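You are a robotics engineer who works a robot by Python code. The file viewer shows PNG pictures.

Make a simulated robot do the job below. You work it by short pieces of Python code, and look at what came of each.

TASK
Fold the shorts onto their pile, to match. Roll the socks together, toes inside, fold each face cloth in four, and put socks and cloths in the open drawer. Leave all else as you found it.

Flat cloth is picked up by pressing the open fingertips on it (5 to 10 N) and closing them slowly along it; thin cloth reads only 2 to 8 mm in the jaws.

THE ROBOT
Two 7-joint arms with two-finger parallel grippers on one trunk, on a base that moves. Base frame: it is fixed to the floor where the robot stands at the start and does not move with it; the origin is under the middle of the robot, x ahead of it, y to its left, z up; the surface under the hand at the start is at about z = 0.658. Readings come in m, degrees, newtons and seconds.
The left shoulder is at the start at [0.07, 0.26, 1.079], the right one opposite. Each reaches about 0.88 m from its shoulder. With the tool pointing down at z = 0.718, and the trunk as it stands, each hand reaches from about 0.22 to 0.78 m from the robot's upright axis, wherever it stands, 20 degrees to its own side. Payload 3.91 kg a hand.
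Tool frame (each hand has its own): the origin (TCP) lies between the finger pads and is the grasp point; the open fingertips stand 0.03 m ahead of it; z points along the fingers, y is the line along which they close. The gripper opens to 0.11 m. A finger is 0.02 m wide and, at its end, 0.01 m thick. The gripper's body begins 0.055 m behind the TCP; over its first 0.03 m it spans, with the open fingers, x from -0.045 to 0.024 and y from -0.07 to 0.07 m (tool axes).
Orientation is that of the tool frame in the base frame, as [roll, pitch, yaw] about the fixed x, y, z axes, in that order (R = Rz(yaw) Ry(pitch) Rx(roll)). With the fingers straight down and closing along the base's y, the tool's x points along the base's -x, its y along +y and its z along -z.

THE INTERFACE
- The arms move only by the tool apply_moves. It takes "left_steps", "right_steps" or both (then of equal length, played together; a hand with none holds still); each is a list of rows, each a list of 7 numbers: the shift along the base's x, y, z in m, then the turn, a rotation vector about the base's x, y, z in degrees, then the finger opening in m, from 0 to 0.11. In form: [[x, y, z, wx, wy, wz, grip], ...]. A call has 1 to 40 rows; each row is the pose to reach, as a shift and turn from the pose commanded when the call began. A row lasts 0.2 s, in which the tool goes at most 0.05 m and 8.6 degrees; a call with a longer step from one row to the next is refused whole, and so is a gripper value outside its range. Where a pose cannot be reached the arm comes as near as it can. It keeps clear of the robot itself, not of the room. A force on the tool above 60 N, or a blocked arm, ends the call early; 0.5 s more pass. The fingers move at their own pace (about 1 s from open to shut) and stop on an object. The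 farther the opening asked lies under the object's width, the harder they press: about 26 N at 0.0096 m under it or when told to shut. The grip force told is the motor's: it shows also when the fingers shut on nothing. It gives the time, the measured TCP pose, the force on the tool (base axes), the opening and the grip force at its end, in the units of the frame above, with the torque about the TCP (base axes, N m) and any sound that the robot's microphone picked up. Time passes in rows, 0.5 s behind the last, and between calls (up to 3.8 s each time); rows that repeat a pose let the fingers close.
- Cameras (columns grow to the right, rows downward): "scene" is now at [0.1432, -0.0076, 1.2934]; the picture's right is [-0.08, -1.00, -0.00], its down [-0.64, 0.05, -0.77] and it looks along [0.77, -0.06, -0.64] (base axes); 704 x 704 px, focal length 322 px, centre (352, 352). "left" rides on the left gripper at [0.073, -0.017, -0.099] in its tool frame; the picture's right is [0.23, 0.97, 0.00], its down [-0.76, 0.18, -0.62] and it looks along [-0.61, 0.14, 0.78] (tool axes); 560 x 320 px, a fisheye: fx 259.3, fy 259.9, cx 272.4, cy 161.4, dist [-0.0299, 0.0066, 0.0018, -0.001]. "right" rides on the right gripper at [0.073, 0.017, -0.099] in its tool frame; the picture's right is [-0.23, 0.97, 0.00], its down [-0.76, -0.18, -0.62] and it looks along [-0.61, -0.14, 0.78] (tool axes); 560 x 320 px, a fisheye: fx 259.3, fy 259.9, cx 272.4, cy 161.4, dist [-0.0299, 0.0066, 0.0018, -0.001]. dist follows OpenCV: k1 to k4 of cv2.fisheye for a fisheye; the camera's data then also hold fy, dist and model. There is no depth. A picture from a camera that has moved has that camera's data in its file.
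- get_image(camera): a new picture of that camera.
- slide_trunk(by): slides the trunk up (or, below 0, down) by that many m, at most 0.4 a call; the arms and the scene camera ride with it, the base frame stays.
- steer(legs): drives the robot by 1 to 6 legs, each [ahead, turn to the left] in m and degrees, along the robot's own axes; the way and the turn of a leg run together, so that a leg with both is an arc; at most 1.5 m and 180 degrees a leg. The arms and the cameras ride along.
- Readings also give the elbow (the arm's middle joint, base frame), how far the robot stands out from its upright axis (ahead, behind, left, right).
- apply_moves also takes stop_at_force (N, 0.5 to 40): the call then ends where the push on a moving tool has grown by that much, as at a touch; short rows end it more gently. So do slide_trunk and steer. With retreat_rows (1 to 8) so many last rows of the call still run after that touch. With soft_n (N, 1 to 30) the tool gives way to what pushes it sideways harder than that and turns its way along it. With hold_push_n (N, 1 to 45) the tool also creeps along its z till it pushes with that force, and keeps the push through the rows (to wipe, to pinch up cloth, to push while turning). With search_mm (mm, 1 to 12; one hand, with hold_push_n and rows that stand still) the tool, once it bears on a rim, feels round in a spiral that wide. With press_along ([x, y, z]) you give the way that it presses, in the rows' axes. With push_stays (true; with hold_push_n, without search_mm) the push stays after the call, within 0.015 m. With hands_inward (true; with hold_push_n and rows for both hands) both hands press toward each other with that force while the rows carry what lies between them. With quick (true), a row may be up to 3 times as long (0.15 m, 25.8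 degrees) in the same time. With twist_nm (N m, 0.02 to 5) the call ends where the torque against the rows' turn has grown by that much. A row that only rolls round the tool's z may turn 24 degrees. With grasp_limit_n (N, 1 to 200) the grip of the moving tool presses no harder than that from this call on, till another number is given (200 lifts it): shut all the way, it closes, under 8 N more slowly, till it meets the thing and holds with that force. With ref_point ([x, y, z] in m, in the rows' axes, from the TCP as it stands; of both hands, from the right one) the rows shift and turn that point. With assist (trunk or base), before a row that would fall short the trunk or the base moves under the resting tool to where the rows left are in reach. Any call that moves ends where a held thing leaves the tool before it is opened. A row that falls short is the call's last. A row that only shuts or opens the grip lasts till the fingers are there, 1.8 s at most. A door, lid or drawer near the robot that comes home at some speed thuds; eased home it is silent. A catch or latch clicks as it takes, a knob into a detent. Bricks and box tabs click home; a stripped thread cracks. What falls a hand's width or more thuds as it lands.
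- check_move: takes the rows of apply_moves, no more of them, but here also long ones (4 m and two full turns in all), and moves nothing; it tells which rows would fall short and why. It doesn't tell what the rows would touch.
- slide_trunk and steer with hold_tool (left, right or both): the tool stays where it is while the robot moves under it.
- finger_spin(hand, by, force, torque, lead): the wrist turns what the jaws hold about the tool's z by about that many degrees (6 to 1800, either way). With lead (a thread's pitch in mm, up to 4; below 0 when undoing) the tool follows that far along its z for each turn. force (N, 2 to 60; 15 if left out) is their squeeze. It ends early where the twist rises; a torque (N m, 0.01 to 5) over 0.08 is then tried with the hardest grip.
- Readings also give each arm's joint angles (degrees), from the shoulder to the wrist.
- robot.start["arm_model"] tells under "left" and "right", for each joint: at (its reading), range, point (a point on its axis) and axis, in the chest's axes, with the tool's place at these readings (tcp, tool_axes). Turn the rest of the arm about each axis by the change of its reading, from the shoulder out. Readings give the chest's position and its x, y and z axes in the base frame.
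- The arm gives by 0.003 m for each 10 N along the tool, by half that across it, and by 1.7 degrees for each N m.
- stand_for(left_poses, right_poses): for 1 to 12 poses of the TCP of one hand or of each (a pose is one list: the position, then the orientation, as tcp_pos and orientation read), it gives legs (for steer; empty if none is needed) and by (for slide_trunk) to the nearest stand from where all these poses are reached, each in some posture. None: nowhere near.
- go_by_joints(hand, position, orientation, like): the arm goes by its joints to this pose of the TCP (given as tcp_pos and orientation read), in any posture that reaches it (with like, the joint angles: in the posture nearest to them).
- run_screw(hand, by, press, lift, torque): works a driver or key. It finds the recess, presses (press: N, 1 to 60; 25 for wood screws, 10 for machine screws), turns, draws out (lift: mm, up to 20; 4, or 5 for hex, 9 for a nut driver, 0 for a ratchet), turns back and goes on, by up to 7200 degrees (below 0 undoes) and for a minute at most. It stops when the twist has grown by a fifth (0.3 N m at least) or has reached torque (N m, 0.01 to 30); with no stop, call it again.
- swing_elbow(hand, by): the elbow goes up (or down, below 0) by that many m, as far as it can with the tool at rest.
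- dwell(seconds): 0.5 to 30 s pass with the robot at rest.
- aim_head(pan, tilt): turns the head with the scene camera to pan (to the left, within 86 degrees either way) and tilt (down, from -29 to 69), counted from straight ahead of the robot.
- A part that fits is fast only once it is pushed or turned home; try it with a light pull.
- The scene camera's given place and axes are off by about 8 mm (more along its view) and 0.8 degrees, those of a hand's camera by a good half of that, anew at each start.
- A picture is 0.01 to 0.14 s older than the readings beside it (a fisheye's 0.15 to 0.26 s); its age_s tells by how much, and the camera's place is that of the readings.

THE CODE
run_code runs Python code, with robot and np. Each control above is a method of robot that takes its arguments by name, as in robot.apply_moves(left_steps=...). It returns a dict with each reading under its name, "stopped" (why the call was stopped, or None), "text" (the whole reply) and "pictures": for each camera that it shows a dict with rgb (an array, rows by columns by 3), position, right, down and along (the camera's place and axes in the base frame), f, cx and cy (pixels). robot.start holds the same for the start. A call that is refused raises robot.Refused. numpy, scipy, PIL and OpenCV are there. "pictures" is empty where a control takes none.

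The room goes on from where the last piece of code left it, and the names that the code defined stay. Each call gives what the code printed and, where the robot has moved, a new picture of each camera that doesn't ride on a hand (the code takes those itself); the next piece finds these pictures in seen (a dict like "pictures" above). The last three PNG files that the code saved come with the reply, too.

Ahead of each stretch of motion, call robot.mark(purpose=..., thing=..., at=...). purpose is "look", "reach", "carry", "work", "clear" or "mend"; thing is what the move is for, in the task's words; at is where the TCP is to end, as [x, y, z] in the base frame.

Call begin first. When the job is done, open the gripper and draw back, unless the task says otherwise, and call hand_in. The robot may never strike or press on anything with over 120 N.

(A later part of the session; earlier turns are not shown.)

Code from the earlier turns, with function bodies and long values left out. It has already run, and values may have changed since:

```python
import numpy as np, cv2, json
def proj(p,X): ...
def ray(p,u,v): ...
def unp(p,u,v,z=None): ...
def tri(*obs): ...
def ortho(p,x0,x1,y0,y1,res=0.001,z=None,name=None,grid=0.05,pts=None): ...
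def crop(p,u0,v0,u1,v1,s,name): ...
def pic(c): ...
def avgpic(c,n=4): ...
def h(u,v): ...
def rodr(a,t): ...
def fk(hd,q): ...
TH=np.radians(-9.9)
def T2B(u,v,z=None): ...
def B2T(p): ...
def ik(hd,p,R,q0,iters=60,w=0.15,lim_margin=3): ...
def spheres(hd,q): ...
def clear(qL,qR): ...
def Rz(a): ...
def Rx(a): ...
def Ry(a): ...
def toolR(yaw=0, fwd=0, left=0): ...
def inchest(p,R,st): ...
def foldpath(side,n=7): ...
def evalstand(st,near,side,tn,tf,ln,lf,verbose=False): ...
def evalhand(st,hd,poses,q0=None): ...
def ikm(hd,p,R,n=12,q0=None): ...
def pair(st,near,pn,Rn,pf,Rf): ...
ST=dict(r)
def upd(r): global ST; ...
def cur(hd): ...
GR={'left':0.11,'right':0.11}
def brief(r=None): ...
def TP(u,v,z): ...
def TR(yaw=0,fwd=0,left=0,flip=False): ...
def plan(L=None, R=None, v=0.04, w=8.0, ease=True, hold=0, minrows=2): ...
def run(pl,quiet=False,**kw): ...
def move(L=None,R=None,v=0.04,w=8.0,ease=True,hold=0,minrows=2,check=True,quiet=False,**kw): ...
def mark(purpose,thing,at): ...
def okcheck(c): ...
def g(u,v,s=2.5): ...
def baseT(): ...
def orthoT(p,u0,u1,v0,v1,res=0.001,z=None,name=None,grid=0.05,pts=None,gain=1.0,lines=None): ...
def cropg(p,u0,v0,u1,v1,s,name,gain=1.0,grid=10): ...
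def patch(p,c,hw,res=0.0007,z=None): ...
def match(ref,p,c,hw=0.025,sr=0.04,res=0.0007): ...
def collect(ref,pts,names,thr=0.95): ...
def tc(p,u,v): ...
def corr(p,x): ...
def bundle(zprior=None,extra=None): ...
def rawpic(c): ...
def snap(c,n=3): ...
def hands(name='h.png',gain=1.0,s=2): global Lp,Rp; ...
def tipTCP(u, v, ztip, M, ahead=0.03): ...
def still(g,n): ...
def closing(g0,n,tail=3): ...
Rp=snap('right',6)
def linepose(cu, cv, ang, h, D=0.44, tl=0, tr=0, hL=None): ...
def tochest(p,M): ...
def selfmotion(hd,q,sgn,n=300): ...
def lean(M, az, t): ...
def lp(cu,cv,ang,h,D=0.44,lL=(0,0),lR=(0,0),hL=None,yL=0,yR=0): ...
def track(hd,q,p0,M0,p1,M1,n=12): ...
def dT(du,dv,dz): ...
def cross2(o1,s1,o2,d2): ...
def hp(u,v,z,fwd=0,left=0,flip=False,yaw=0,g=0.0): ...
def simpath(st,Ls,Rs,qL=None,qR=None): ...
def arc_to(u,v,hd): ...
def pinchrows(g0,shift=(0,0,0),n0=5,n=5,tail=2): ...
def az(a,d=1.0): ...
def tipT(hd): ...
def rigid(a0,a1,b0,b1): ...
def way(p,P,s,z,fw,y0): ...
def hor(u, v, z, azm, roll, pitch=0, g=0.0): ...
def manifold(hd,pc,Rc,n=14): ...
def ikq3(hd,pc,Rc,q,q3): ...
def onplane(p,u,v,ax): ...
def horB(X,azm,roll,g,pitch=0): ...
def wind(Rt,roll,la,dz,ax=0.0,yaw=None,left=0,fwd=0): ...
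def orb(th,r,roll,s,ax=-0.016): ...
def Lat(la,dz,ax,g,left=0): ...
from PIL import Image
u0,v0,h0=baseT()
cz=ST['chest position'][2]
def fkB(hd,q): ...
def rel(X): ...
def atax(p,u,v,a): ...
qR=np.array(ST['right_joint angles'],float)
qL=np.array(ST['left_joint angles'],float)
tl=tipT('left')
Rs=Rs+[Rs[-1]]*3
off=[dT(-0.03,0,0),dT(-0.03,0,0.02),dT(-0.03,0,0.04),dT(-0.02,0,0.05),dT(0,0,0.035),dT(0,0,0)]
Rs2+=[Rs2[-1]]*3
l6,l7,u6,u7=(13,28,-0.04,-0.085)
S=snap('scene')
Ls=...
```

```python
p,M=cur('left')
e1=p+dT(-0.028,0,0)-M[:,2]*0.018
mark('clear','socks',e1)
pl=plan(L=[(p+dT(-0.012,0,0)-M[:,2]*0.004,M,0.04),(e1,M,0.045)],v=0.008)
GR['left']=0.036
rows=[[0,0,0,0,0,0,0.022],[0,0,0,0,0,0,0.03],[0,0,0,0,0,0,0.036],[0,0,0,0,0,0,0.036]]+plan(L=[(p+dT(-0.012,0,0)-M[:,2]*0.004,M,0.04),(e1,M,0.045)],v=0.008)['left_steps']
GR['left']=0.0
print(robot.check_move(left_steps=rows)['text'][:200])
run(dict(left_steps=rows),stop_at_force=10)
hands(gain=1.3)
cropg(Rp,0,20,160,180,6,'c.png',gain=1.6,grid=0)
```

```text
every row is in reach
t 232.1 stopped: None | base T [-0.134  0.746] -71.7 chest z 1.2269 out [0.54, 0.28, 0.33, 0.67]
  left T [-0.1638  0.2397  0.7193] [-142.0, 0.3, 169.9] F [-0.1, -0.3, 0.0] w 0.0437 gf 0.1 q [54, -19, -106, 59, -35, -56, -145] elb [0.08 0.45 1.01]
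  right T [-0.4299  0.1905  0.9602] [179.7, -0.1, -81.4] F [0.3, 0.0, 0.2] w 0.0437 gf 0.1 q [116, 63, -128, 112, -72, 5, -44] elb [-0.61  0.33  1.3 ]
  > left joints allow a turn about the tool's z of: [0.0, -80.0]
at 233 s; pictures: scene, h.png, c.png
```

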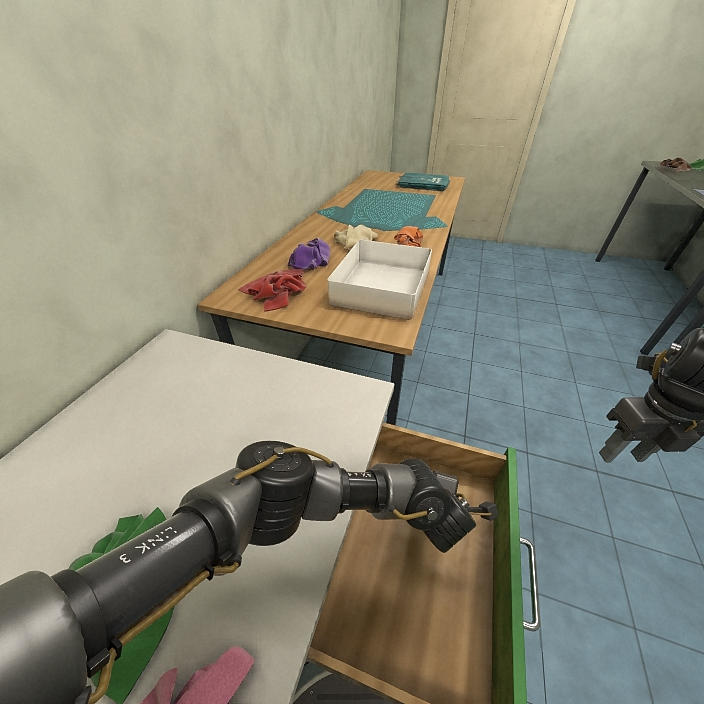

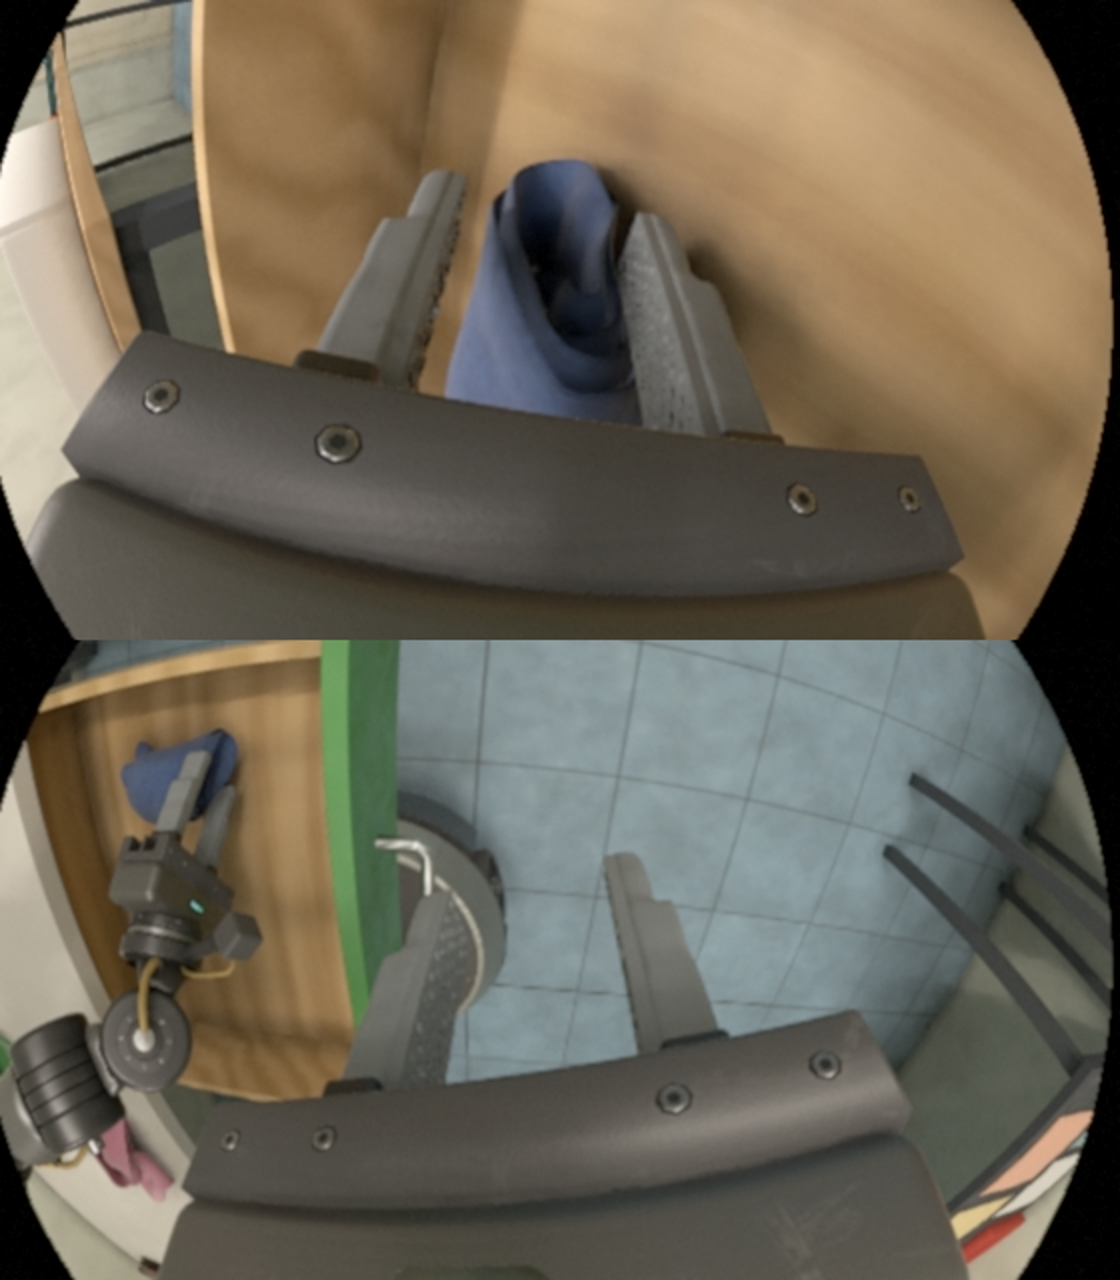

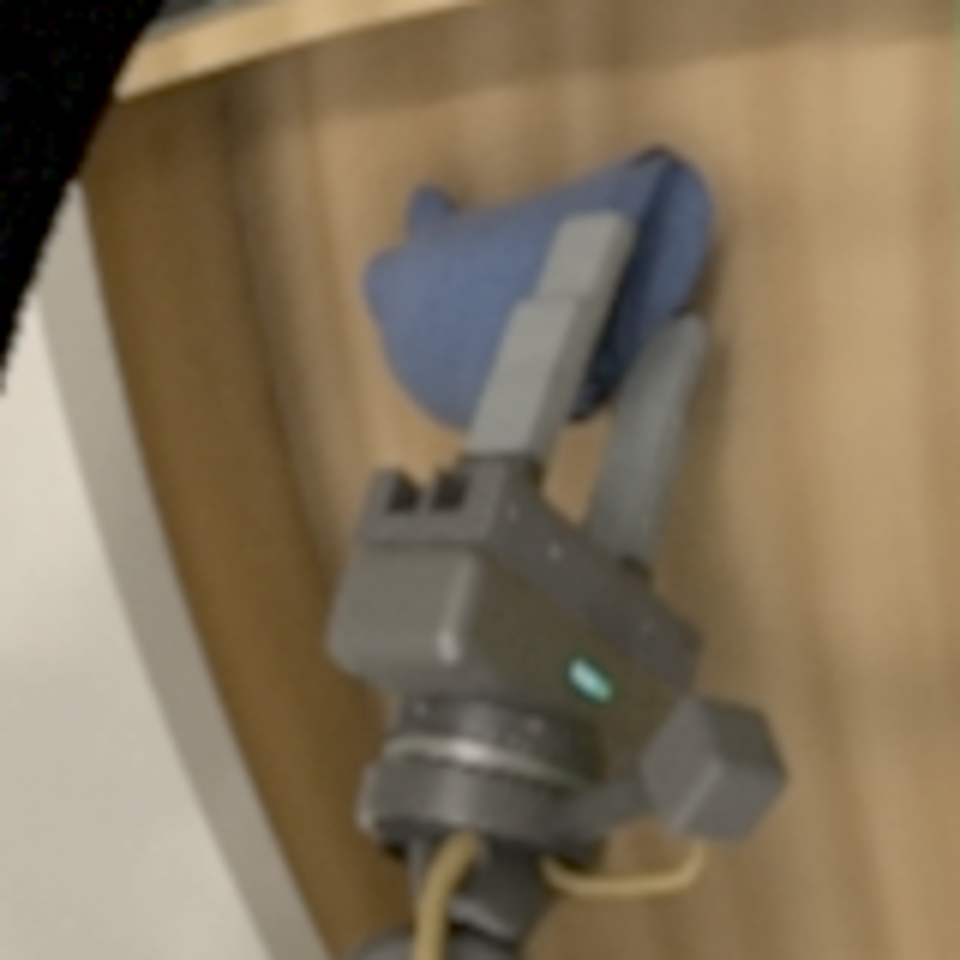

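```python
p,M=cur('left')
Ls=[(p+dT(0,0.03,0.012),M,0.05),(p+dT(0.01,0.055,0.05),M,0.05),hp(-0.125,0.28,0.79,left=36,flip=True,yaw=-176,g=0.05)]
mark('clear','socks',Ls[-1][0])
move(L=Ls,v=0.015)
hands(gain=1.3)
cropg(Rp,20,20,160,160,7,'c.png',gain=1.6,grid=0)
```

```text
t 235.4 stopped: None | base T [-0.134  0.746] -71.7 chest z 1.2274 out [0.54, 0.28, 0.33, 0.67]
  left T [-0.1261  0.2977  0.8138] [-143.6, -0.1, 174.3] F [-0.3, -0.3, -0.1] w 0.05 gf 0.1 q [37, -11, -67, 87, -70, -90, -144] elb [0.11 0.52 0.94]
  right T [-0.4299  0.1905  0.9602] [179.7, -0.1, -81.4] F [0.2, 0.2, 0.1] w 0.0437 gf 0.0 q [116, 63, -128, 112, -72, 5, -44] elb [-0.61  0.33  1.3 ]
  > left joints allow a turn about the tool's z of: [40.0, -300.0]
at 235 s; pictures: scene, h.png, c.png
```

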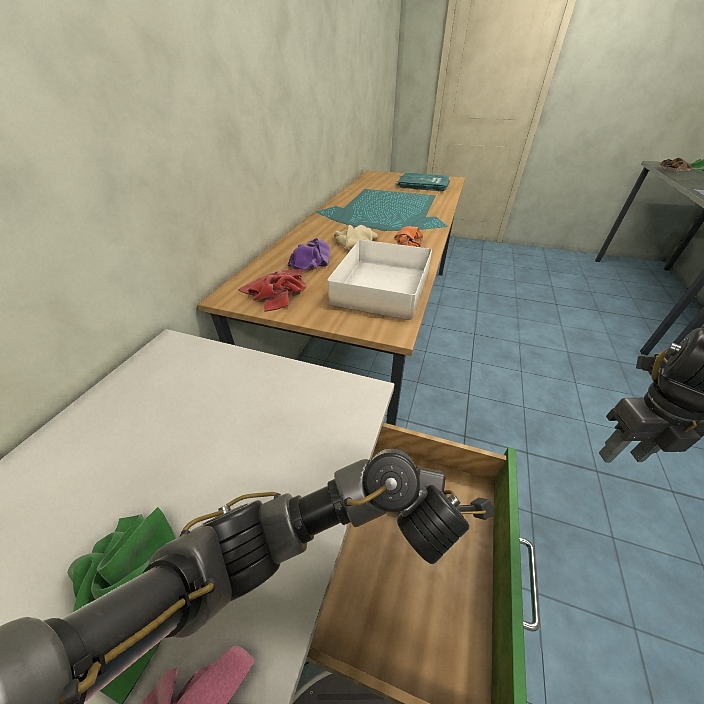

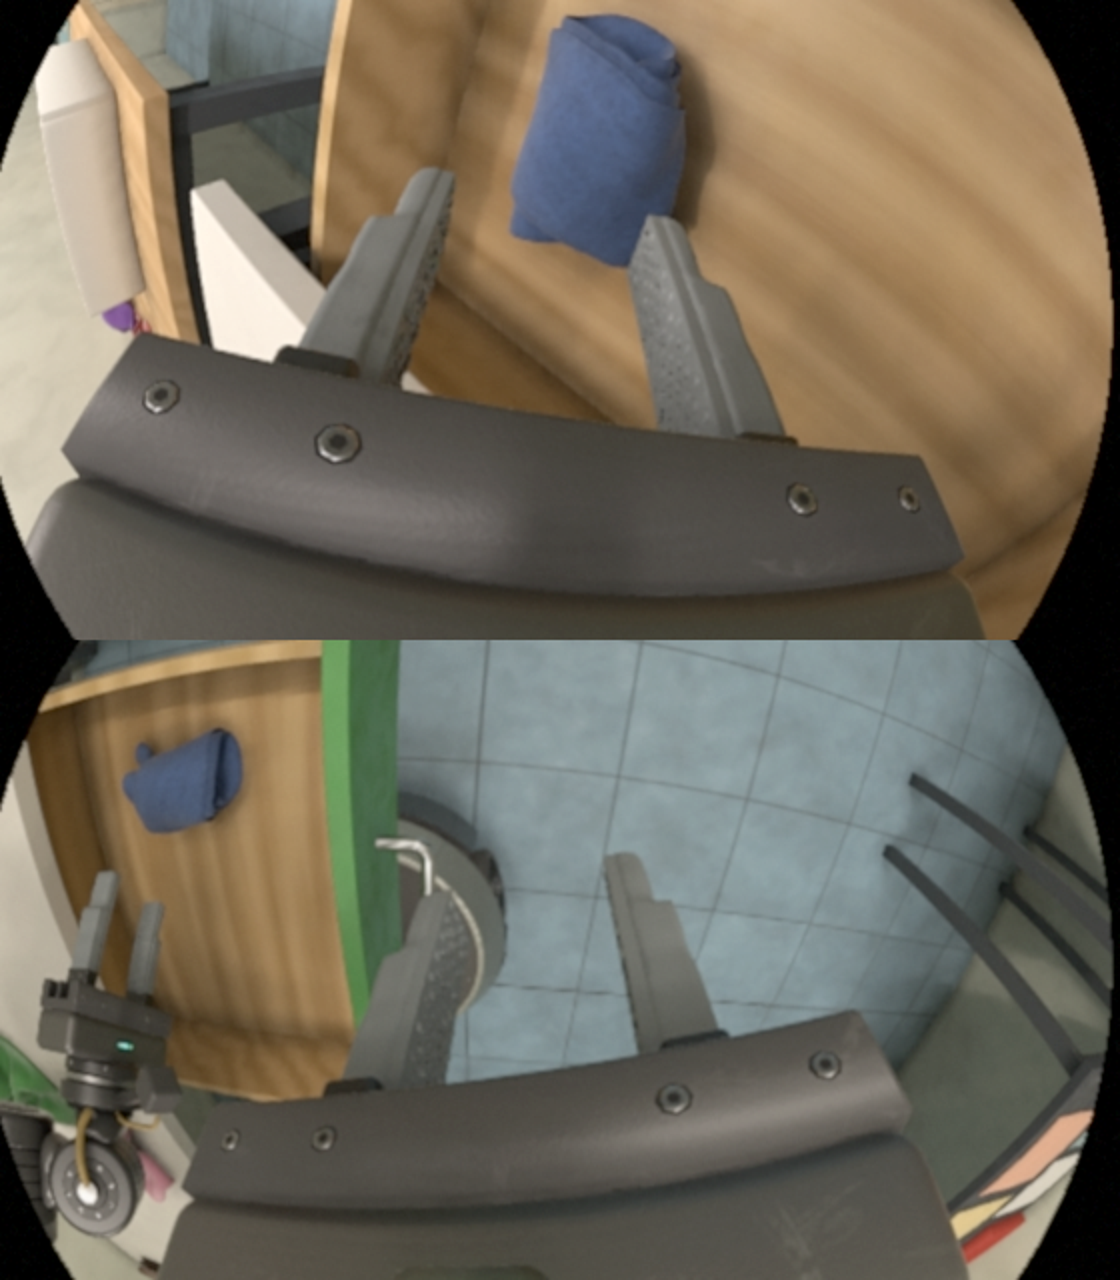

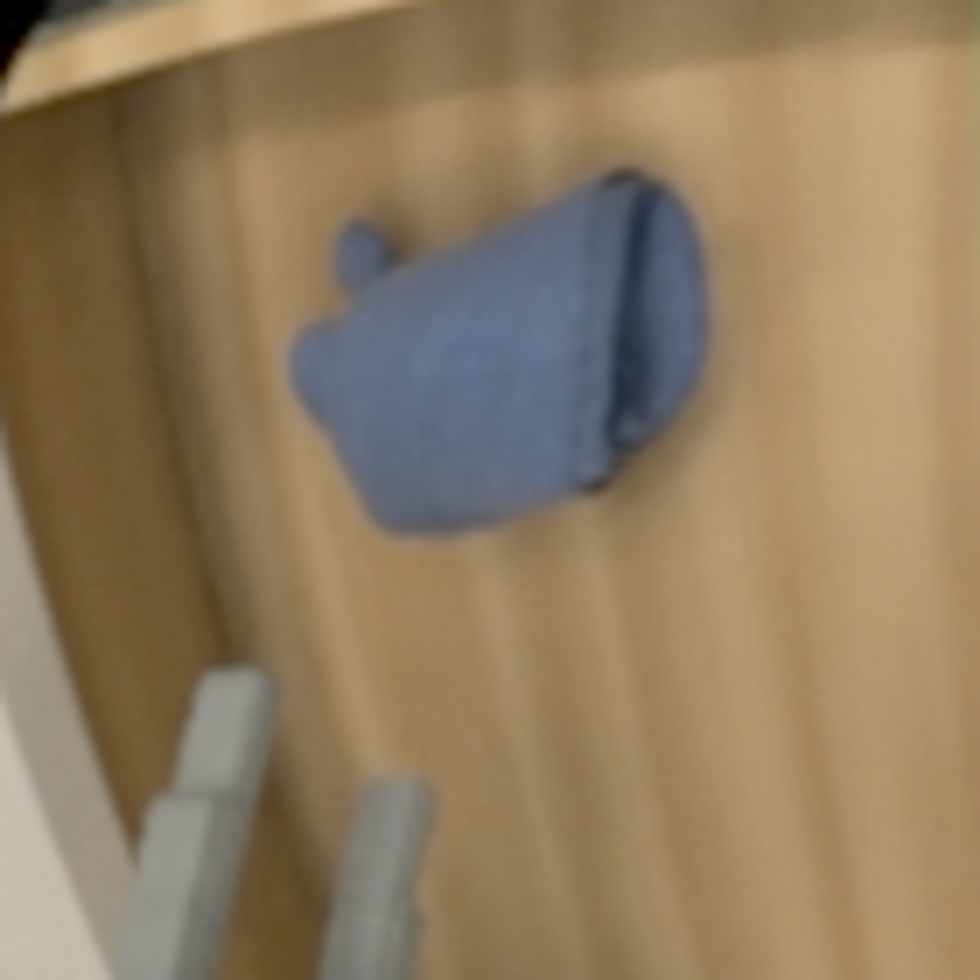

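```python
qR=np.array(ST['right_joint angles'],float); qL=np.array(ST['left_joint angles'],float)
def RF(x,y,st=None):
    u,v,hh=st[:3] if st is not None else baseT(); a=np.radians(hh); return u+x*np.cos(a)-y*np.sin(a), v+x*np.sin(a)+y*np.cos(a)
uu,vv=RF(0.42,0.17)
tgt=hp(uu,vv,0.96,flip=True,yaw=h0+10)
q2,e=ikq3('left',*tochest(tgt[0],tgt[1]),np.array([100,10,-125,90,-65,20,0.]),-120); print(q2.round(),e)
Ls=[]
for s in np.linspace(0,1,7)[1:]:
    q=qL+(q2-qL)*s; t,R,pts=fkB('left',q); Ls.append((t,R,0.045)); print(round(s,2),B2T(t+R[:,2]*0.03).round(3),(Rz(-np.degrees(TH))@R[:,2]).round(2),B2T(pts[3]).round(2),B2T(pts[5]).round(2),np.round(clear(q,qR),3))
pl=plan(L=Ls); print(len(pl['left_steps']),robot.check_move(**pl)['text'][:500])
orthoT(Rp,-0.32,0.0,0.1,0.58,res=0.0006,z=0.68,name='o1.png')
```

```text
[ 115.   22. -119.  126.  -61.    7.   20.] 0.0001943733529252424
0.17 [-0.122  0.254  0.827] [-0.12 -0.64 -0.76] [0.17 0.47 0.99] [-0.1   0.39  0.99] [0.196 0.113]
0.33 [-0.102  0.252  0.853] [-0.22 -0.59 -0.77] [0.21 0.43 1.06] [-0.05  0.38  1.02] [0.216 0.157]
0.5 [-0.058  0.266  0.871] [-0.25 -0.49 -0.83] [0.26 0.42 1.13] [-0.    0.37  1.05] [0.265 0.188]
0.67 [0.008 0.295 0.891] [-0.2  -0.35 -0.91] [0.3  0.42 1.21] [0.05 0.37 1.09] [0.335 0.206]
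0.83 [0.085 0.339 0.919] [-0.1  -0.19 -0.98] [0.33 0.44 1.29] [0.11 0.38 1.13] [0.392 0.211]
1.0 [0.159 0.401 0.96 ] [-0. -0. -1.] [0.35 0.48 1.36] [0.16 0.4  1.18] [0.461 0.207]
19 every row is in reach
at 235 s; pictures: scene, o1.png
```

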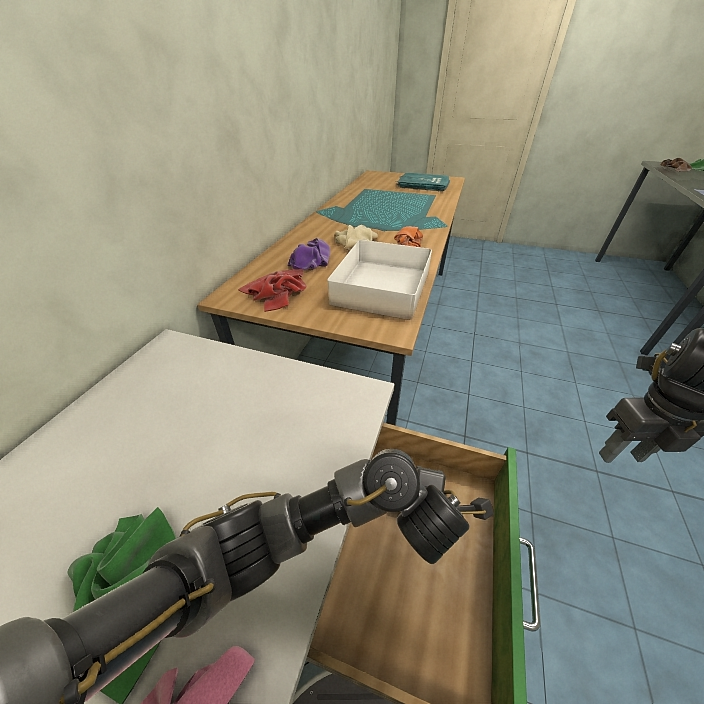

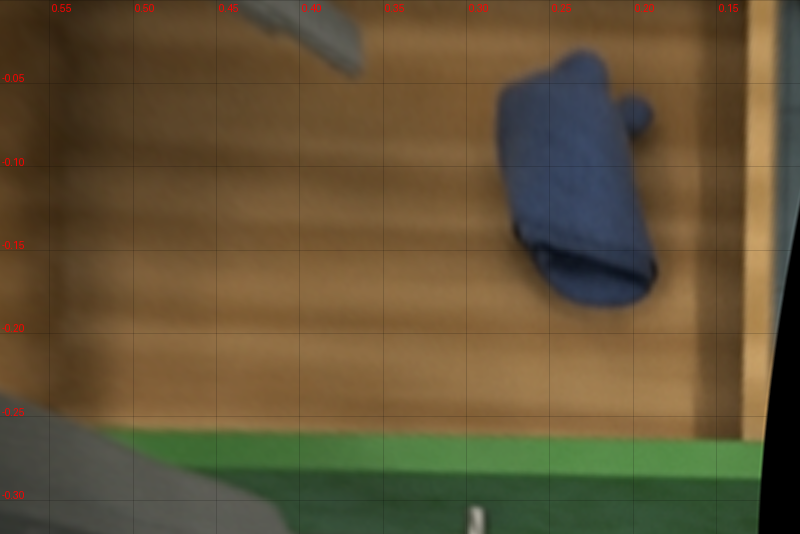

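```python
mark('clear','socks',Ls[-1][0])
move(L=Ls)
mark('reach','green face cloth',TP(0.22,0.68,0.9))
r=upd(robot.steer(legs=[[-0.06,48]])); brief()
r=upd(robot.aim_head(pan=8,tilt=54))
S=snap('scene'); Image.fromarray(S['rgb']).resize((1056,1056),Image.BICUBIC).save('s.png')
orthoT(S,0.0,0.65,0.35,1.0,res=0.0006,name='o1.png',gain=1.2)
hands()
```

```text
t 240.7 stopped: None | base T [-0.134  0.746] -71.7 chest z 1.2279 out [0.54, 0.28, 0.46, 0.67]
  left T [0.159  0.4005 0.9907] [179.7, -0.1, -71.7] F [0.0, -0.3, 0.0] w 0.0437 gf 0.1 q [110, 24, -112, 126, -68, 7, 20] elb [0.37 0.48 1.34]
  right T [-0.4295  0.1906  0.9603] [179.7, 0.0, -81.4] F [0.1, 0.0, 0.0] w 0.0437 gf 0.0 q [116, 63, -128, 112, -73, 5, -44] elb [-0.61  0.33  1.3 ]
  > left joints allow a turn about the tool's z of: [190.0, -150.0]
t 243.8 stopped: None | base T [-0.172  0.791] -23.1 chest z 1.228 out [0.54, 0.28, 0.46, 0.67]
  left T [0.2825 0.7817 0.9906] [179.7, 0.0, -23.0] F [0.2, -0.2, 0.1] w 0.0437 gf 0.1 q [110, 24, -112, 126, -69, 7, 20] elb [0.36 0.99 1.34]
  right T [0.0528 0.2008 0.9604] [179.7, -0.1, -32.6] F [0.4, 0.0, 0.1] w 0.0437 gf 0.0 q [116, 63, -128, 112, -73, 5, -44] elb [-0.17  0.15  1.3 ]
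at 245 s; pictures: scene, s.png, o1.png, h.png
```

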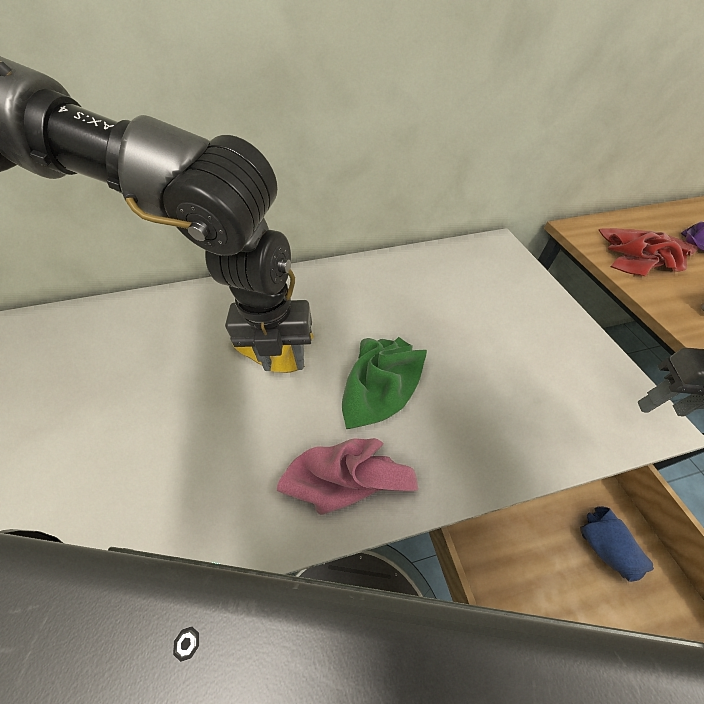

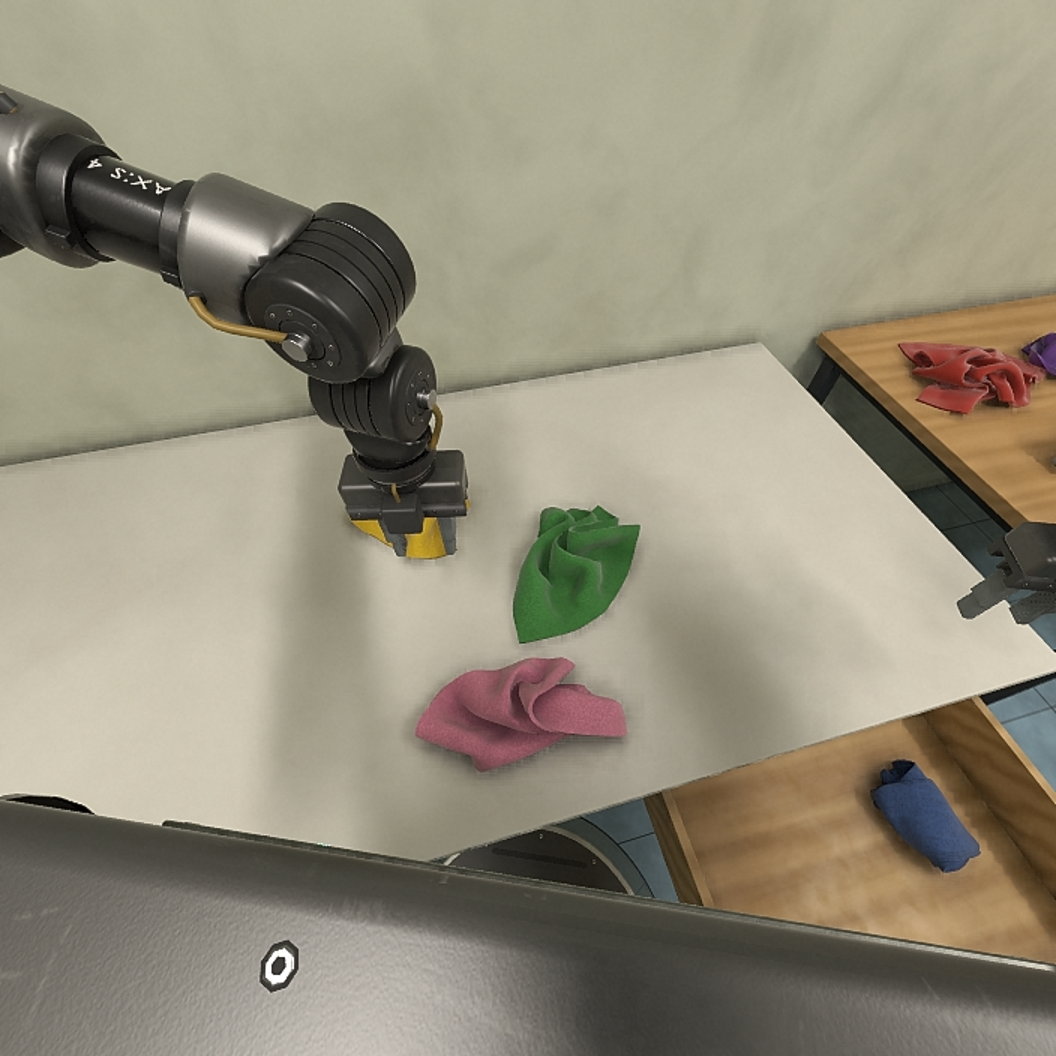

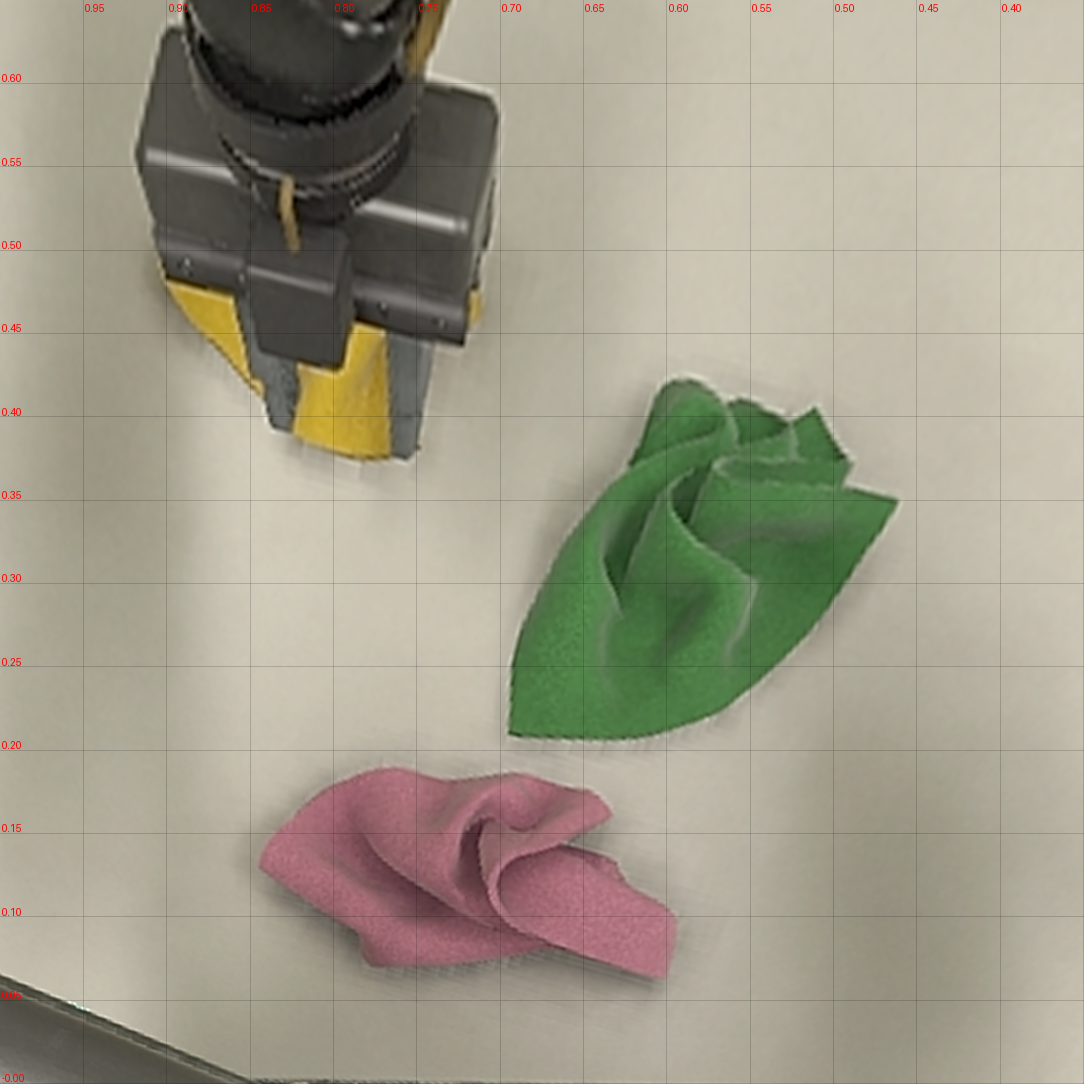

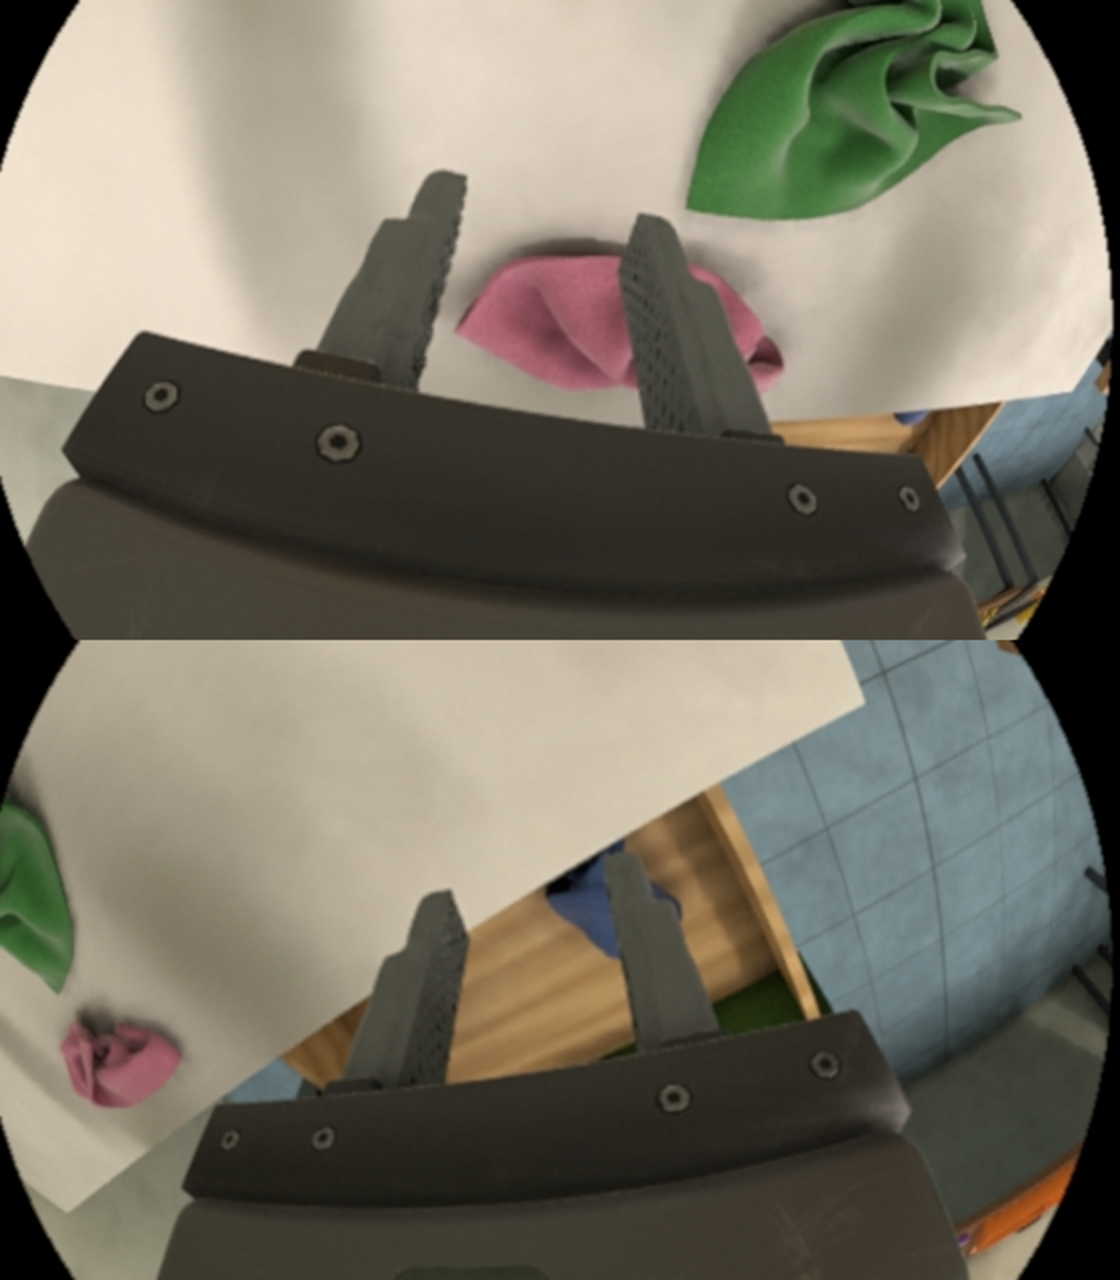

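```python
S=snap('scene',6); Lp=snap('left',5)
cropg(S,330,325,440,435,9,'s.png',gain=1.5)
cropg(Lp,330,0,530,130,6,'c.png',gain=1.5)
cropg(S,265,425,430,525,7,'p.png',gain=1.3)
for nm,a,b in [('gA',(346.3,428),h(687,208)),('gB',(426.3,350),h(1021,116)),('pA',(277,488.5),h(457,330))]:
    X,e=tri((S,*a),(Lp,*b)); print(nm,B2T(X).round(4),np.round(e,4))
```

```text
gA [0.2115 0.6929 0.8011] [0.001 0.001]
gB [0.3247 0.4787 0.8462] [0.0038 0.0038]
pA [0.1277 0.8409 0.8188] [0.0003 0.0003]
at 245 s; pictures: s.png, c.png, p.png
```

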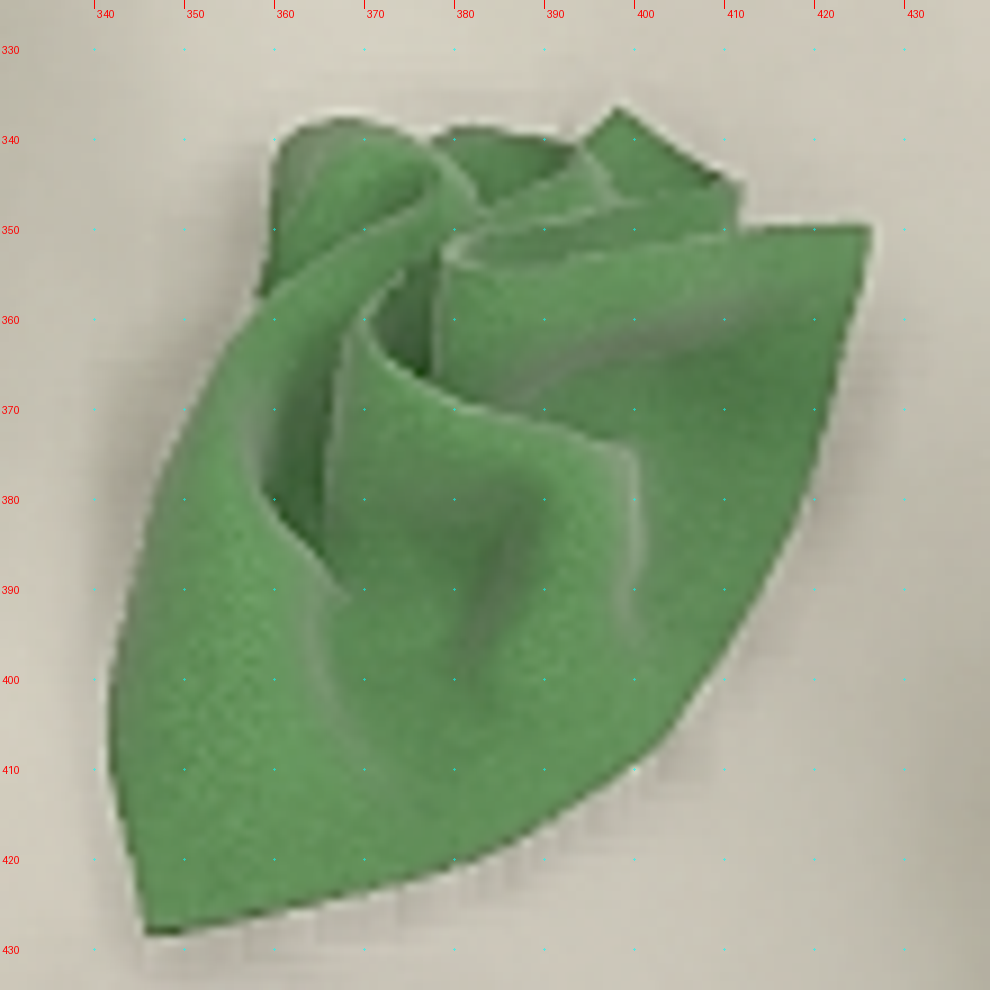

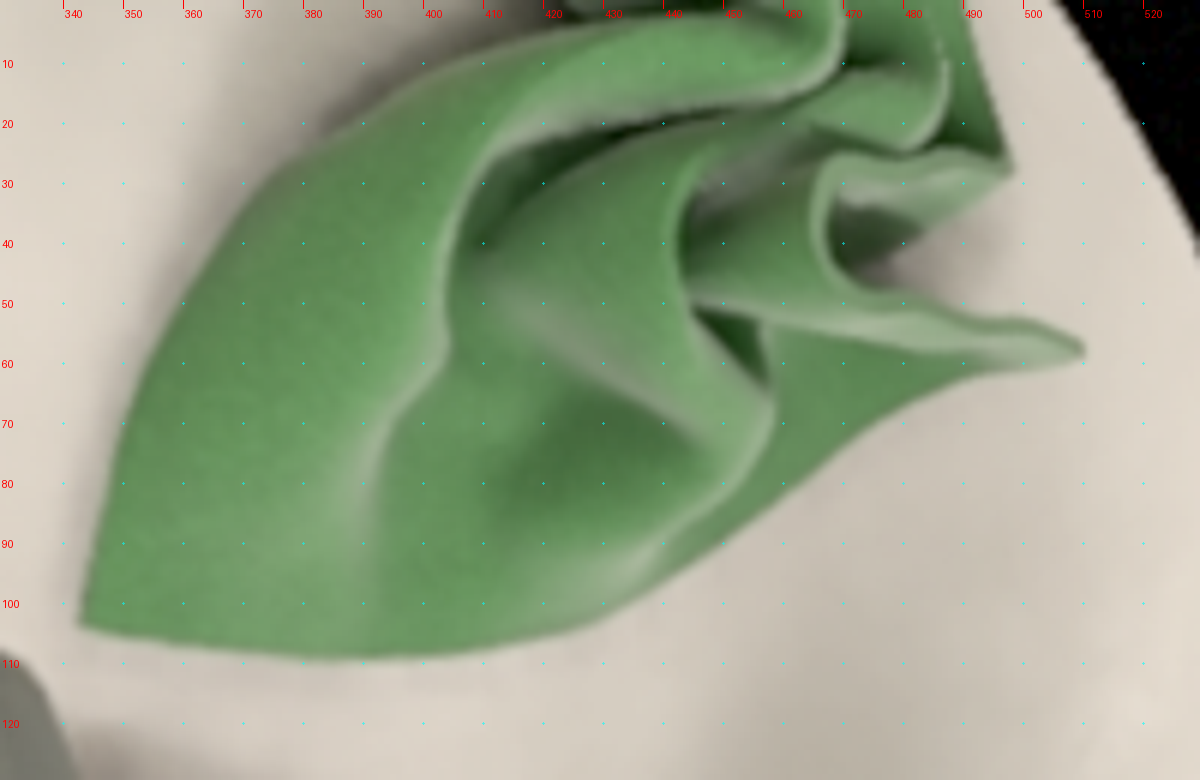

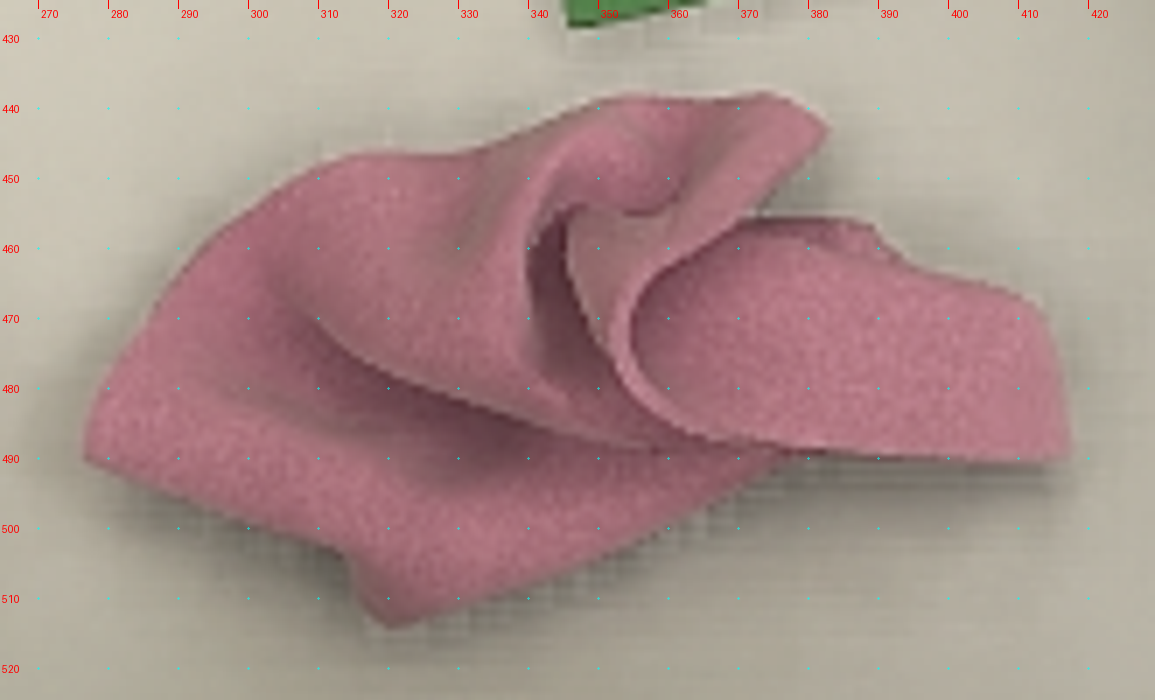

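```python
qR=np.array(ST['right_joint angles'],float); qL=np.array(ST['left_joint angles'],float)
st=(*baseT(),ST['chest position'][2]); H=st[2]
def hr(x,y,z,yaw=0,fwd=0,left=0,g=0.0):
    # fingertip at robot-frame x,y; yaw relative to the robot's heading
    u,v=RF(x,y); return hp(u,v,z,fwd,left,True,baseT()[2]+yaw,g)
def toR(u,v):
    u0,v0,hh=baseT(); a=np.radians(hh); return np.array([(u-u0)*np.cos(a)+(v-v0)*np.sin(a),-(u-u0)*np.sin(a)+(v-v0)*np.cos(a)])
def tl_(w,azm,t): 
    # lean an existing waypoint about its fingertip
    tip=w[0]+w[1][:,2]*0.03; M=lean(w[1],azm,t); return (tip-M[:,2]*0.03,M,w[2])
wB=hp(0.328,0.511,0.822,fwd=45,flip=True,yaw=80,g=0.03)
wA=hp(0.246,0.673,0.815,flip=True,yaw=90,g=0.05)
print(toR(0.328,0.511),toR(0.246,0.673))
Ls=[hp(0.26,0.72,0.93,flip=True,yaw=35),wA,hp(0.25,0.68,0.90,flip=True,yaw=90),hr(0.44,0.05,1.0,yaw=100),hr(0.44,0.05,1.1,yaw=90),hr(0.57,0.05,0.96,yaw=90),hr(0.44,0.05,0.82,yaw=90,left=-30)]
Rs=[tl_(hp(0.2,0.36,0.90,flip=True,yaw=25),80,22),wB,tl_(hp(0.31,0.50,0.91,flip=True,yaw=20),85,40),tl_(hr(0.50,-0.16,1.0,yaw=-20),80,38),hr(0.44,-0.18,1.1,yaw=-90,fwd=-35),hr(0.57,-0.18,0.96,yaw=-90,fwd=-35),hr(0.44,-0.18,0.82,yaw=-90,fwd=-35,left=30)]
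for w in (Ls[-1],Rs[-1],Rs[-2]): print((Rz(-np.degrees(TH)-H)@w[1][:,2]).round(2))
simpath(st,Ls,Rs,qL,qR)
```

```text
[ 0.56973283 -0.06141045] [0.43074886 0.05542899]
[ 0.5   0.   -0.87]
[ 0.41  0.57 -0.71]
[-0.    0.57 -0.82]
 l [104, 14, -110, 119, -69, 4, 72] e0.000/0 d0.396 elb[0.36 0.92 1.31] r [102, 43, -121, 100, -50, 20, -79] e0.000/0 d0.482 elb[-0.03  0.19  1.27] [0.269 0.205]
 l [88, 6, -113, 104, -68, -7, 120] e0.000/0 d0.458 elb[0.35 0.86 1.2 ] r [83, 22, -121, 71, -22, 36, -128] e0.000/0 d0.593 elb[0.07 0.28 1.17] [0.133 0.198]
 l [97, 9, -107, 112, -72, 1, 125] e0.000/0 d0.426 elb[0.35 0.88 1.27] r [89, 26, -107, 80, -46, 33, -70] e0.000/0 d0.554 elb[0.06 0.26 1.21] [0.137 0.201]
 l [109, 8, -101, 111, -76, 14, 113] e0.000/0 d0.426 elb[0.34 0.88 1.34] r [92, 45, -91, 103, -61, 27, -4] e0.000/0 d0.465 elb[-0.04  0.19  1.24] [0.169 0.188]
 l [120, 9, -96, 109, -79, 27, 101] e0.000/0 d0.435 elb[0.31 0.9  1.41] r [100, 54, -77, 124, -68, 25, 82] e0.000/0 d0.377 elb[-0.1   0.16  1.28] [0.192 0.166]
 l [104, 2, -111, 77, -73, 18, 75] e0.000/0 d0.544 elb[0.33 0.84 1.31] r [86, 42, -87, 91, -63, 20, 53] e0.000/0 d0.510 elb[-0.02  0.2   1.21] [0.192 0.186]
 l [89, -8, -125, 118, -80, -41, 131] e0.000/0 d0.399 elb[0.31 0.79 1.2 ] r [52, 59, -89, 124, -20, -27, 22] e0.000/0 d0.380 elb[-0.17  0.17  1.09] [0.192 0.135]
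at 245 s; pictures: none, as the robot has not moved
```

```python
wBh=(wB[0]-wB[1][:,2]*0.055,wB[1],0.03)
Ls=[hp(0.26,0.72,0.94,flip=True,yaw=40,g=0.05),hp(0.246,0.673,0.86,flip=True,yaw=90,g=0.05)]
Rs=[tl_(hp(0.21,0.35,0.92,flip=True,yaw=25,g=0.035),80,22),wBh]
mark('reach','green face cloth',wB[0])
move(L=Ls,R=Rs)
hands(gain=1.3)
S=snap('scene'); cropg(S,310,300,470,460,6,'s.png',gain=1.4)
```

```text
t 248.5 stopped: None | base T [-0.172  0.791] -23.1 chest z 1.2263 out [0.67, 0.28, 0.34, 0.49]
  left T [0.246  0.6733 0.8902] [179.7, 0.0, 79.9] F [0.2, -0.2, 0.2] w 0.05 gf 0.1 q [94, 6, -111, 108, -70, -3, 124] elb [0.35 0.87 1.24]
  right T [0.3174 0.4524 0.8821] [179.8, -45.0, 70.5] F [0.2, 0.1, 0.4] w 0.0308 gf 0.0 q [88, 27, -121, 74, -25, 40, -129] elb [0.06 0.26 1.2 ]
  > left joints allow a turn about the tool's z of: [300.0, -50.0]
  > right joints allow a turn about the tool's z of: [330.0, -60.0]
at 249 s; pictures: scene, h.png, s.png
```

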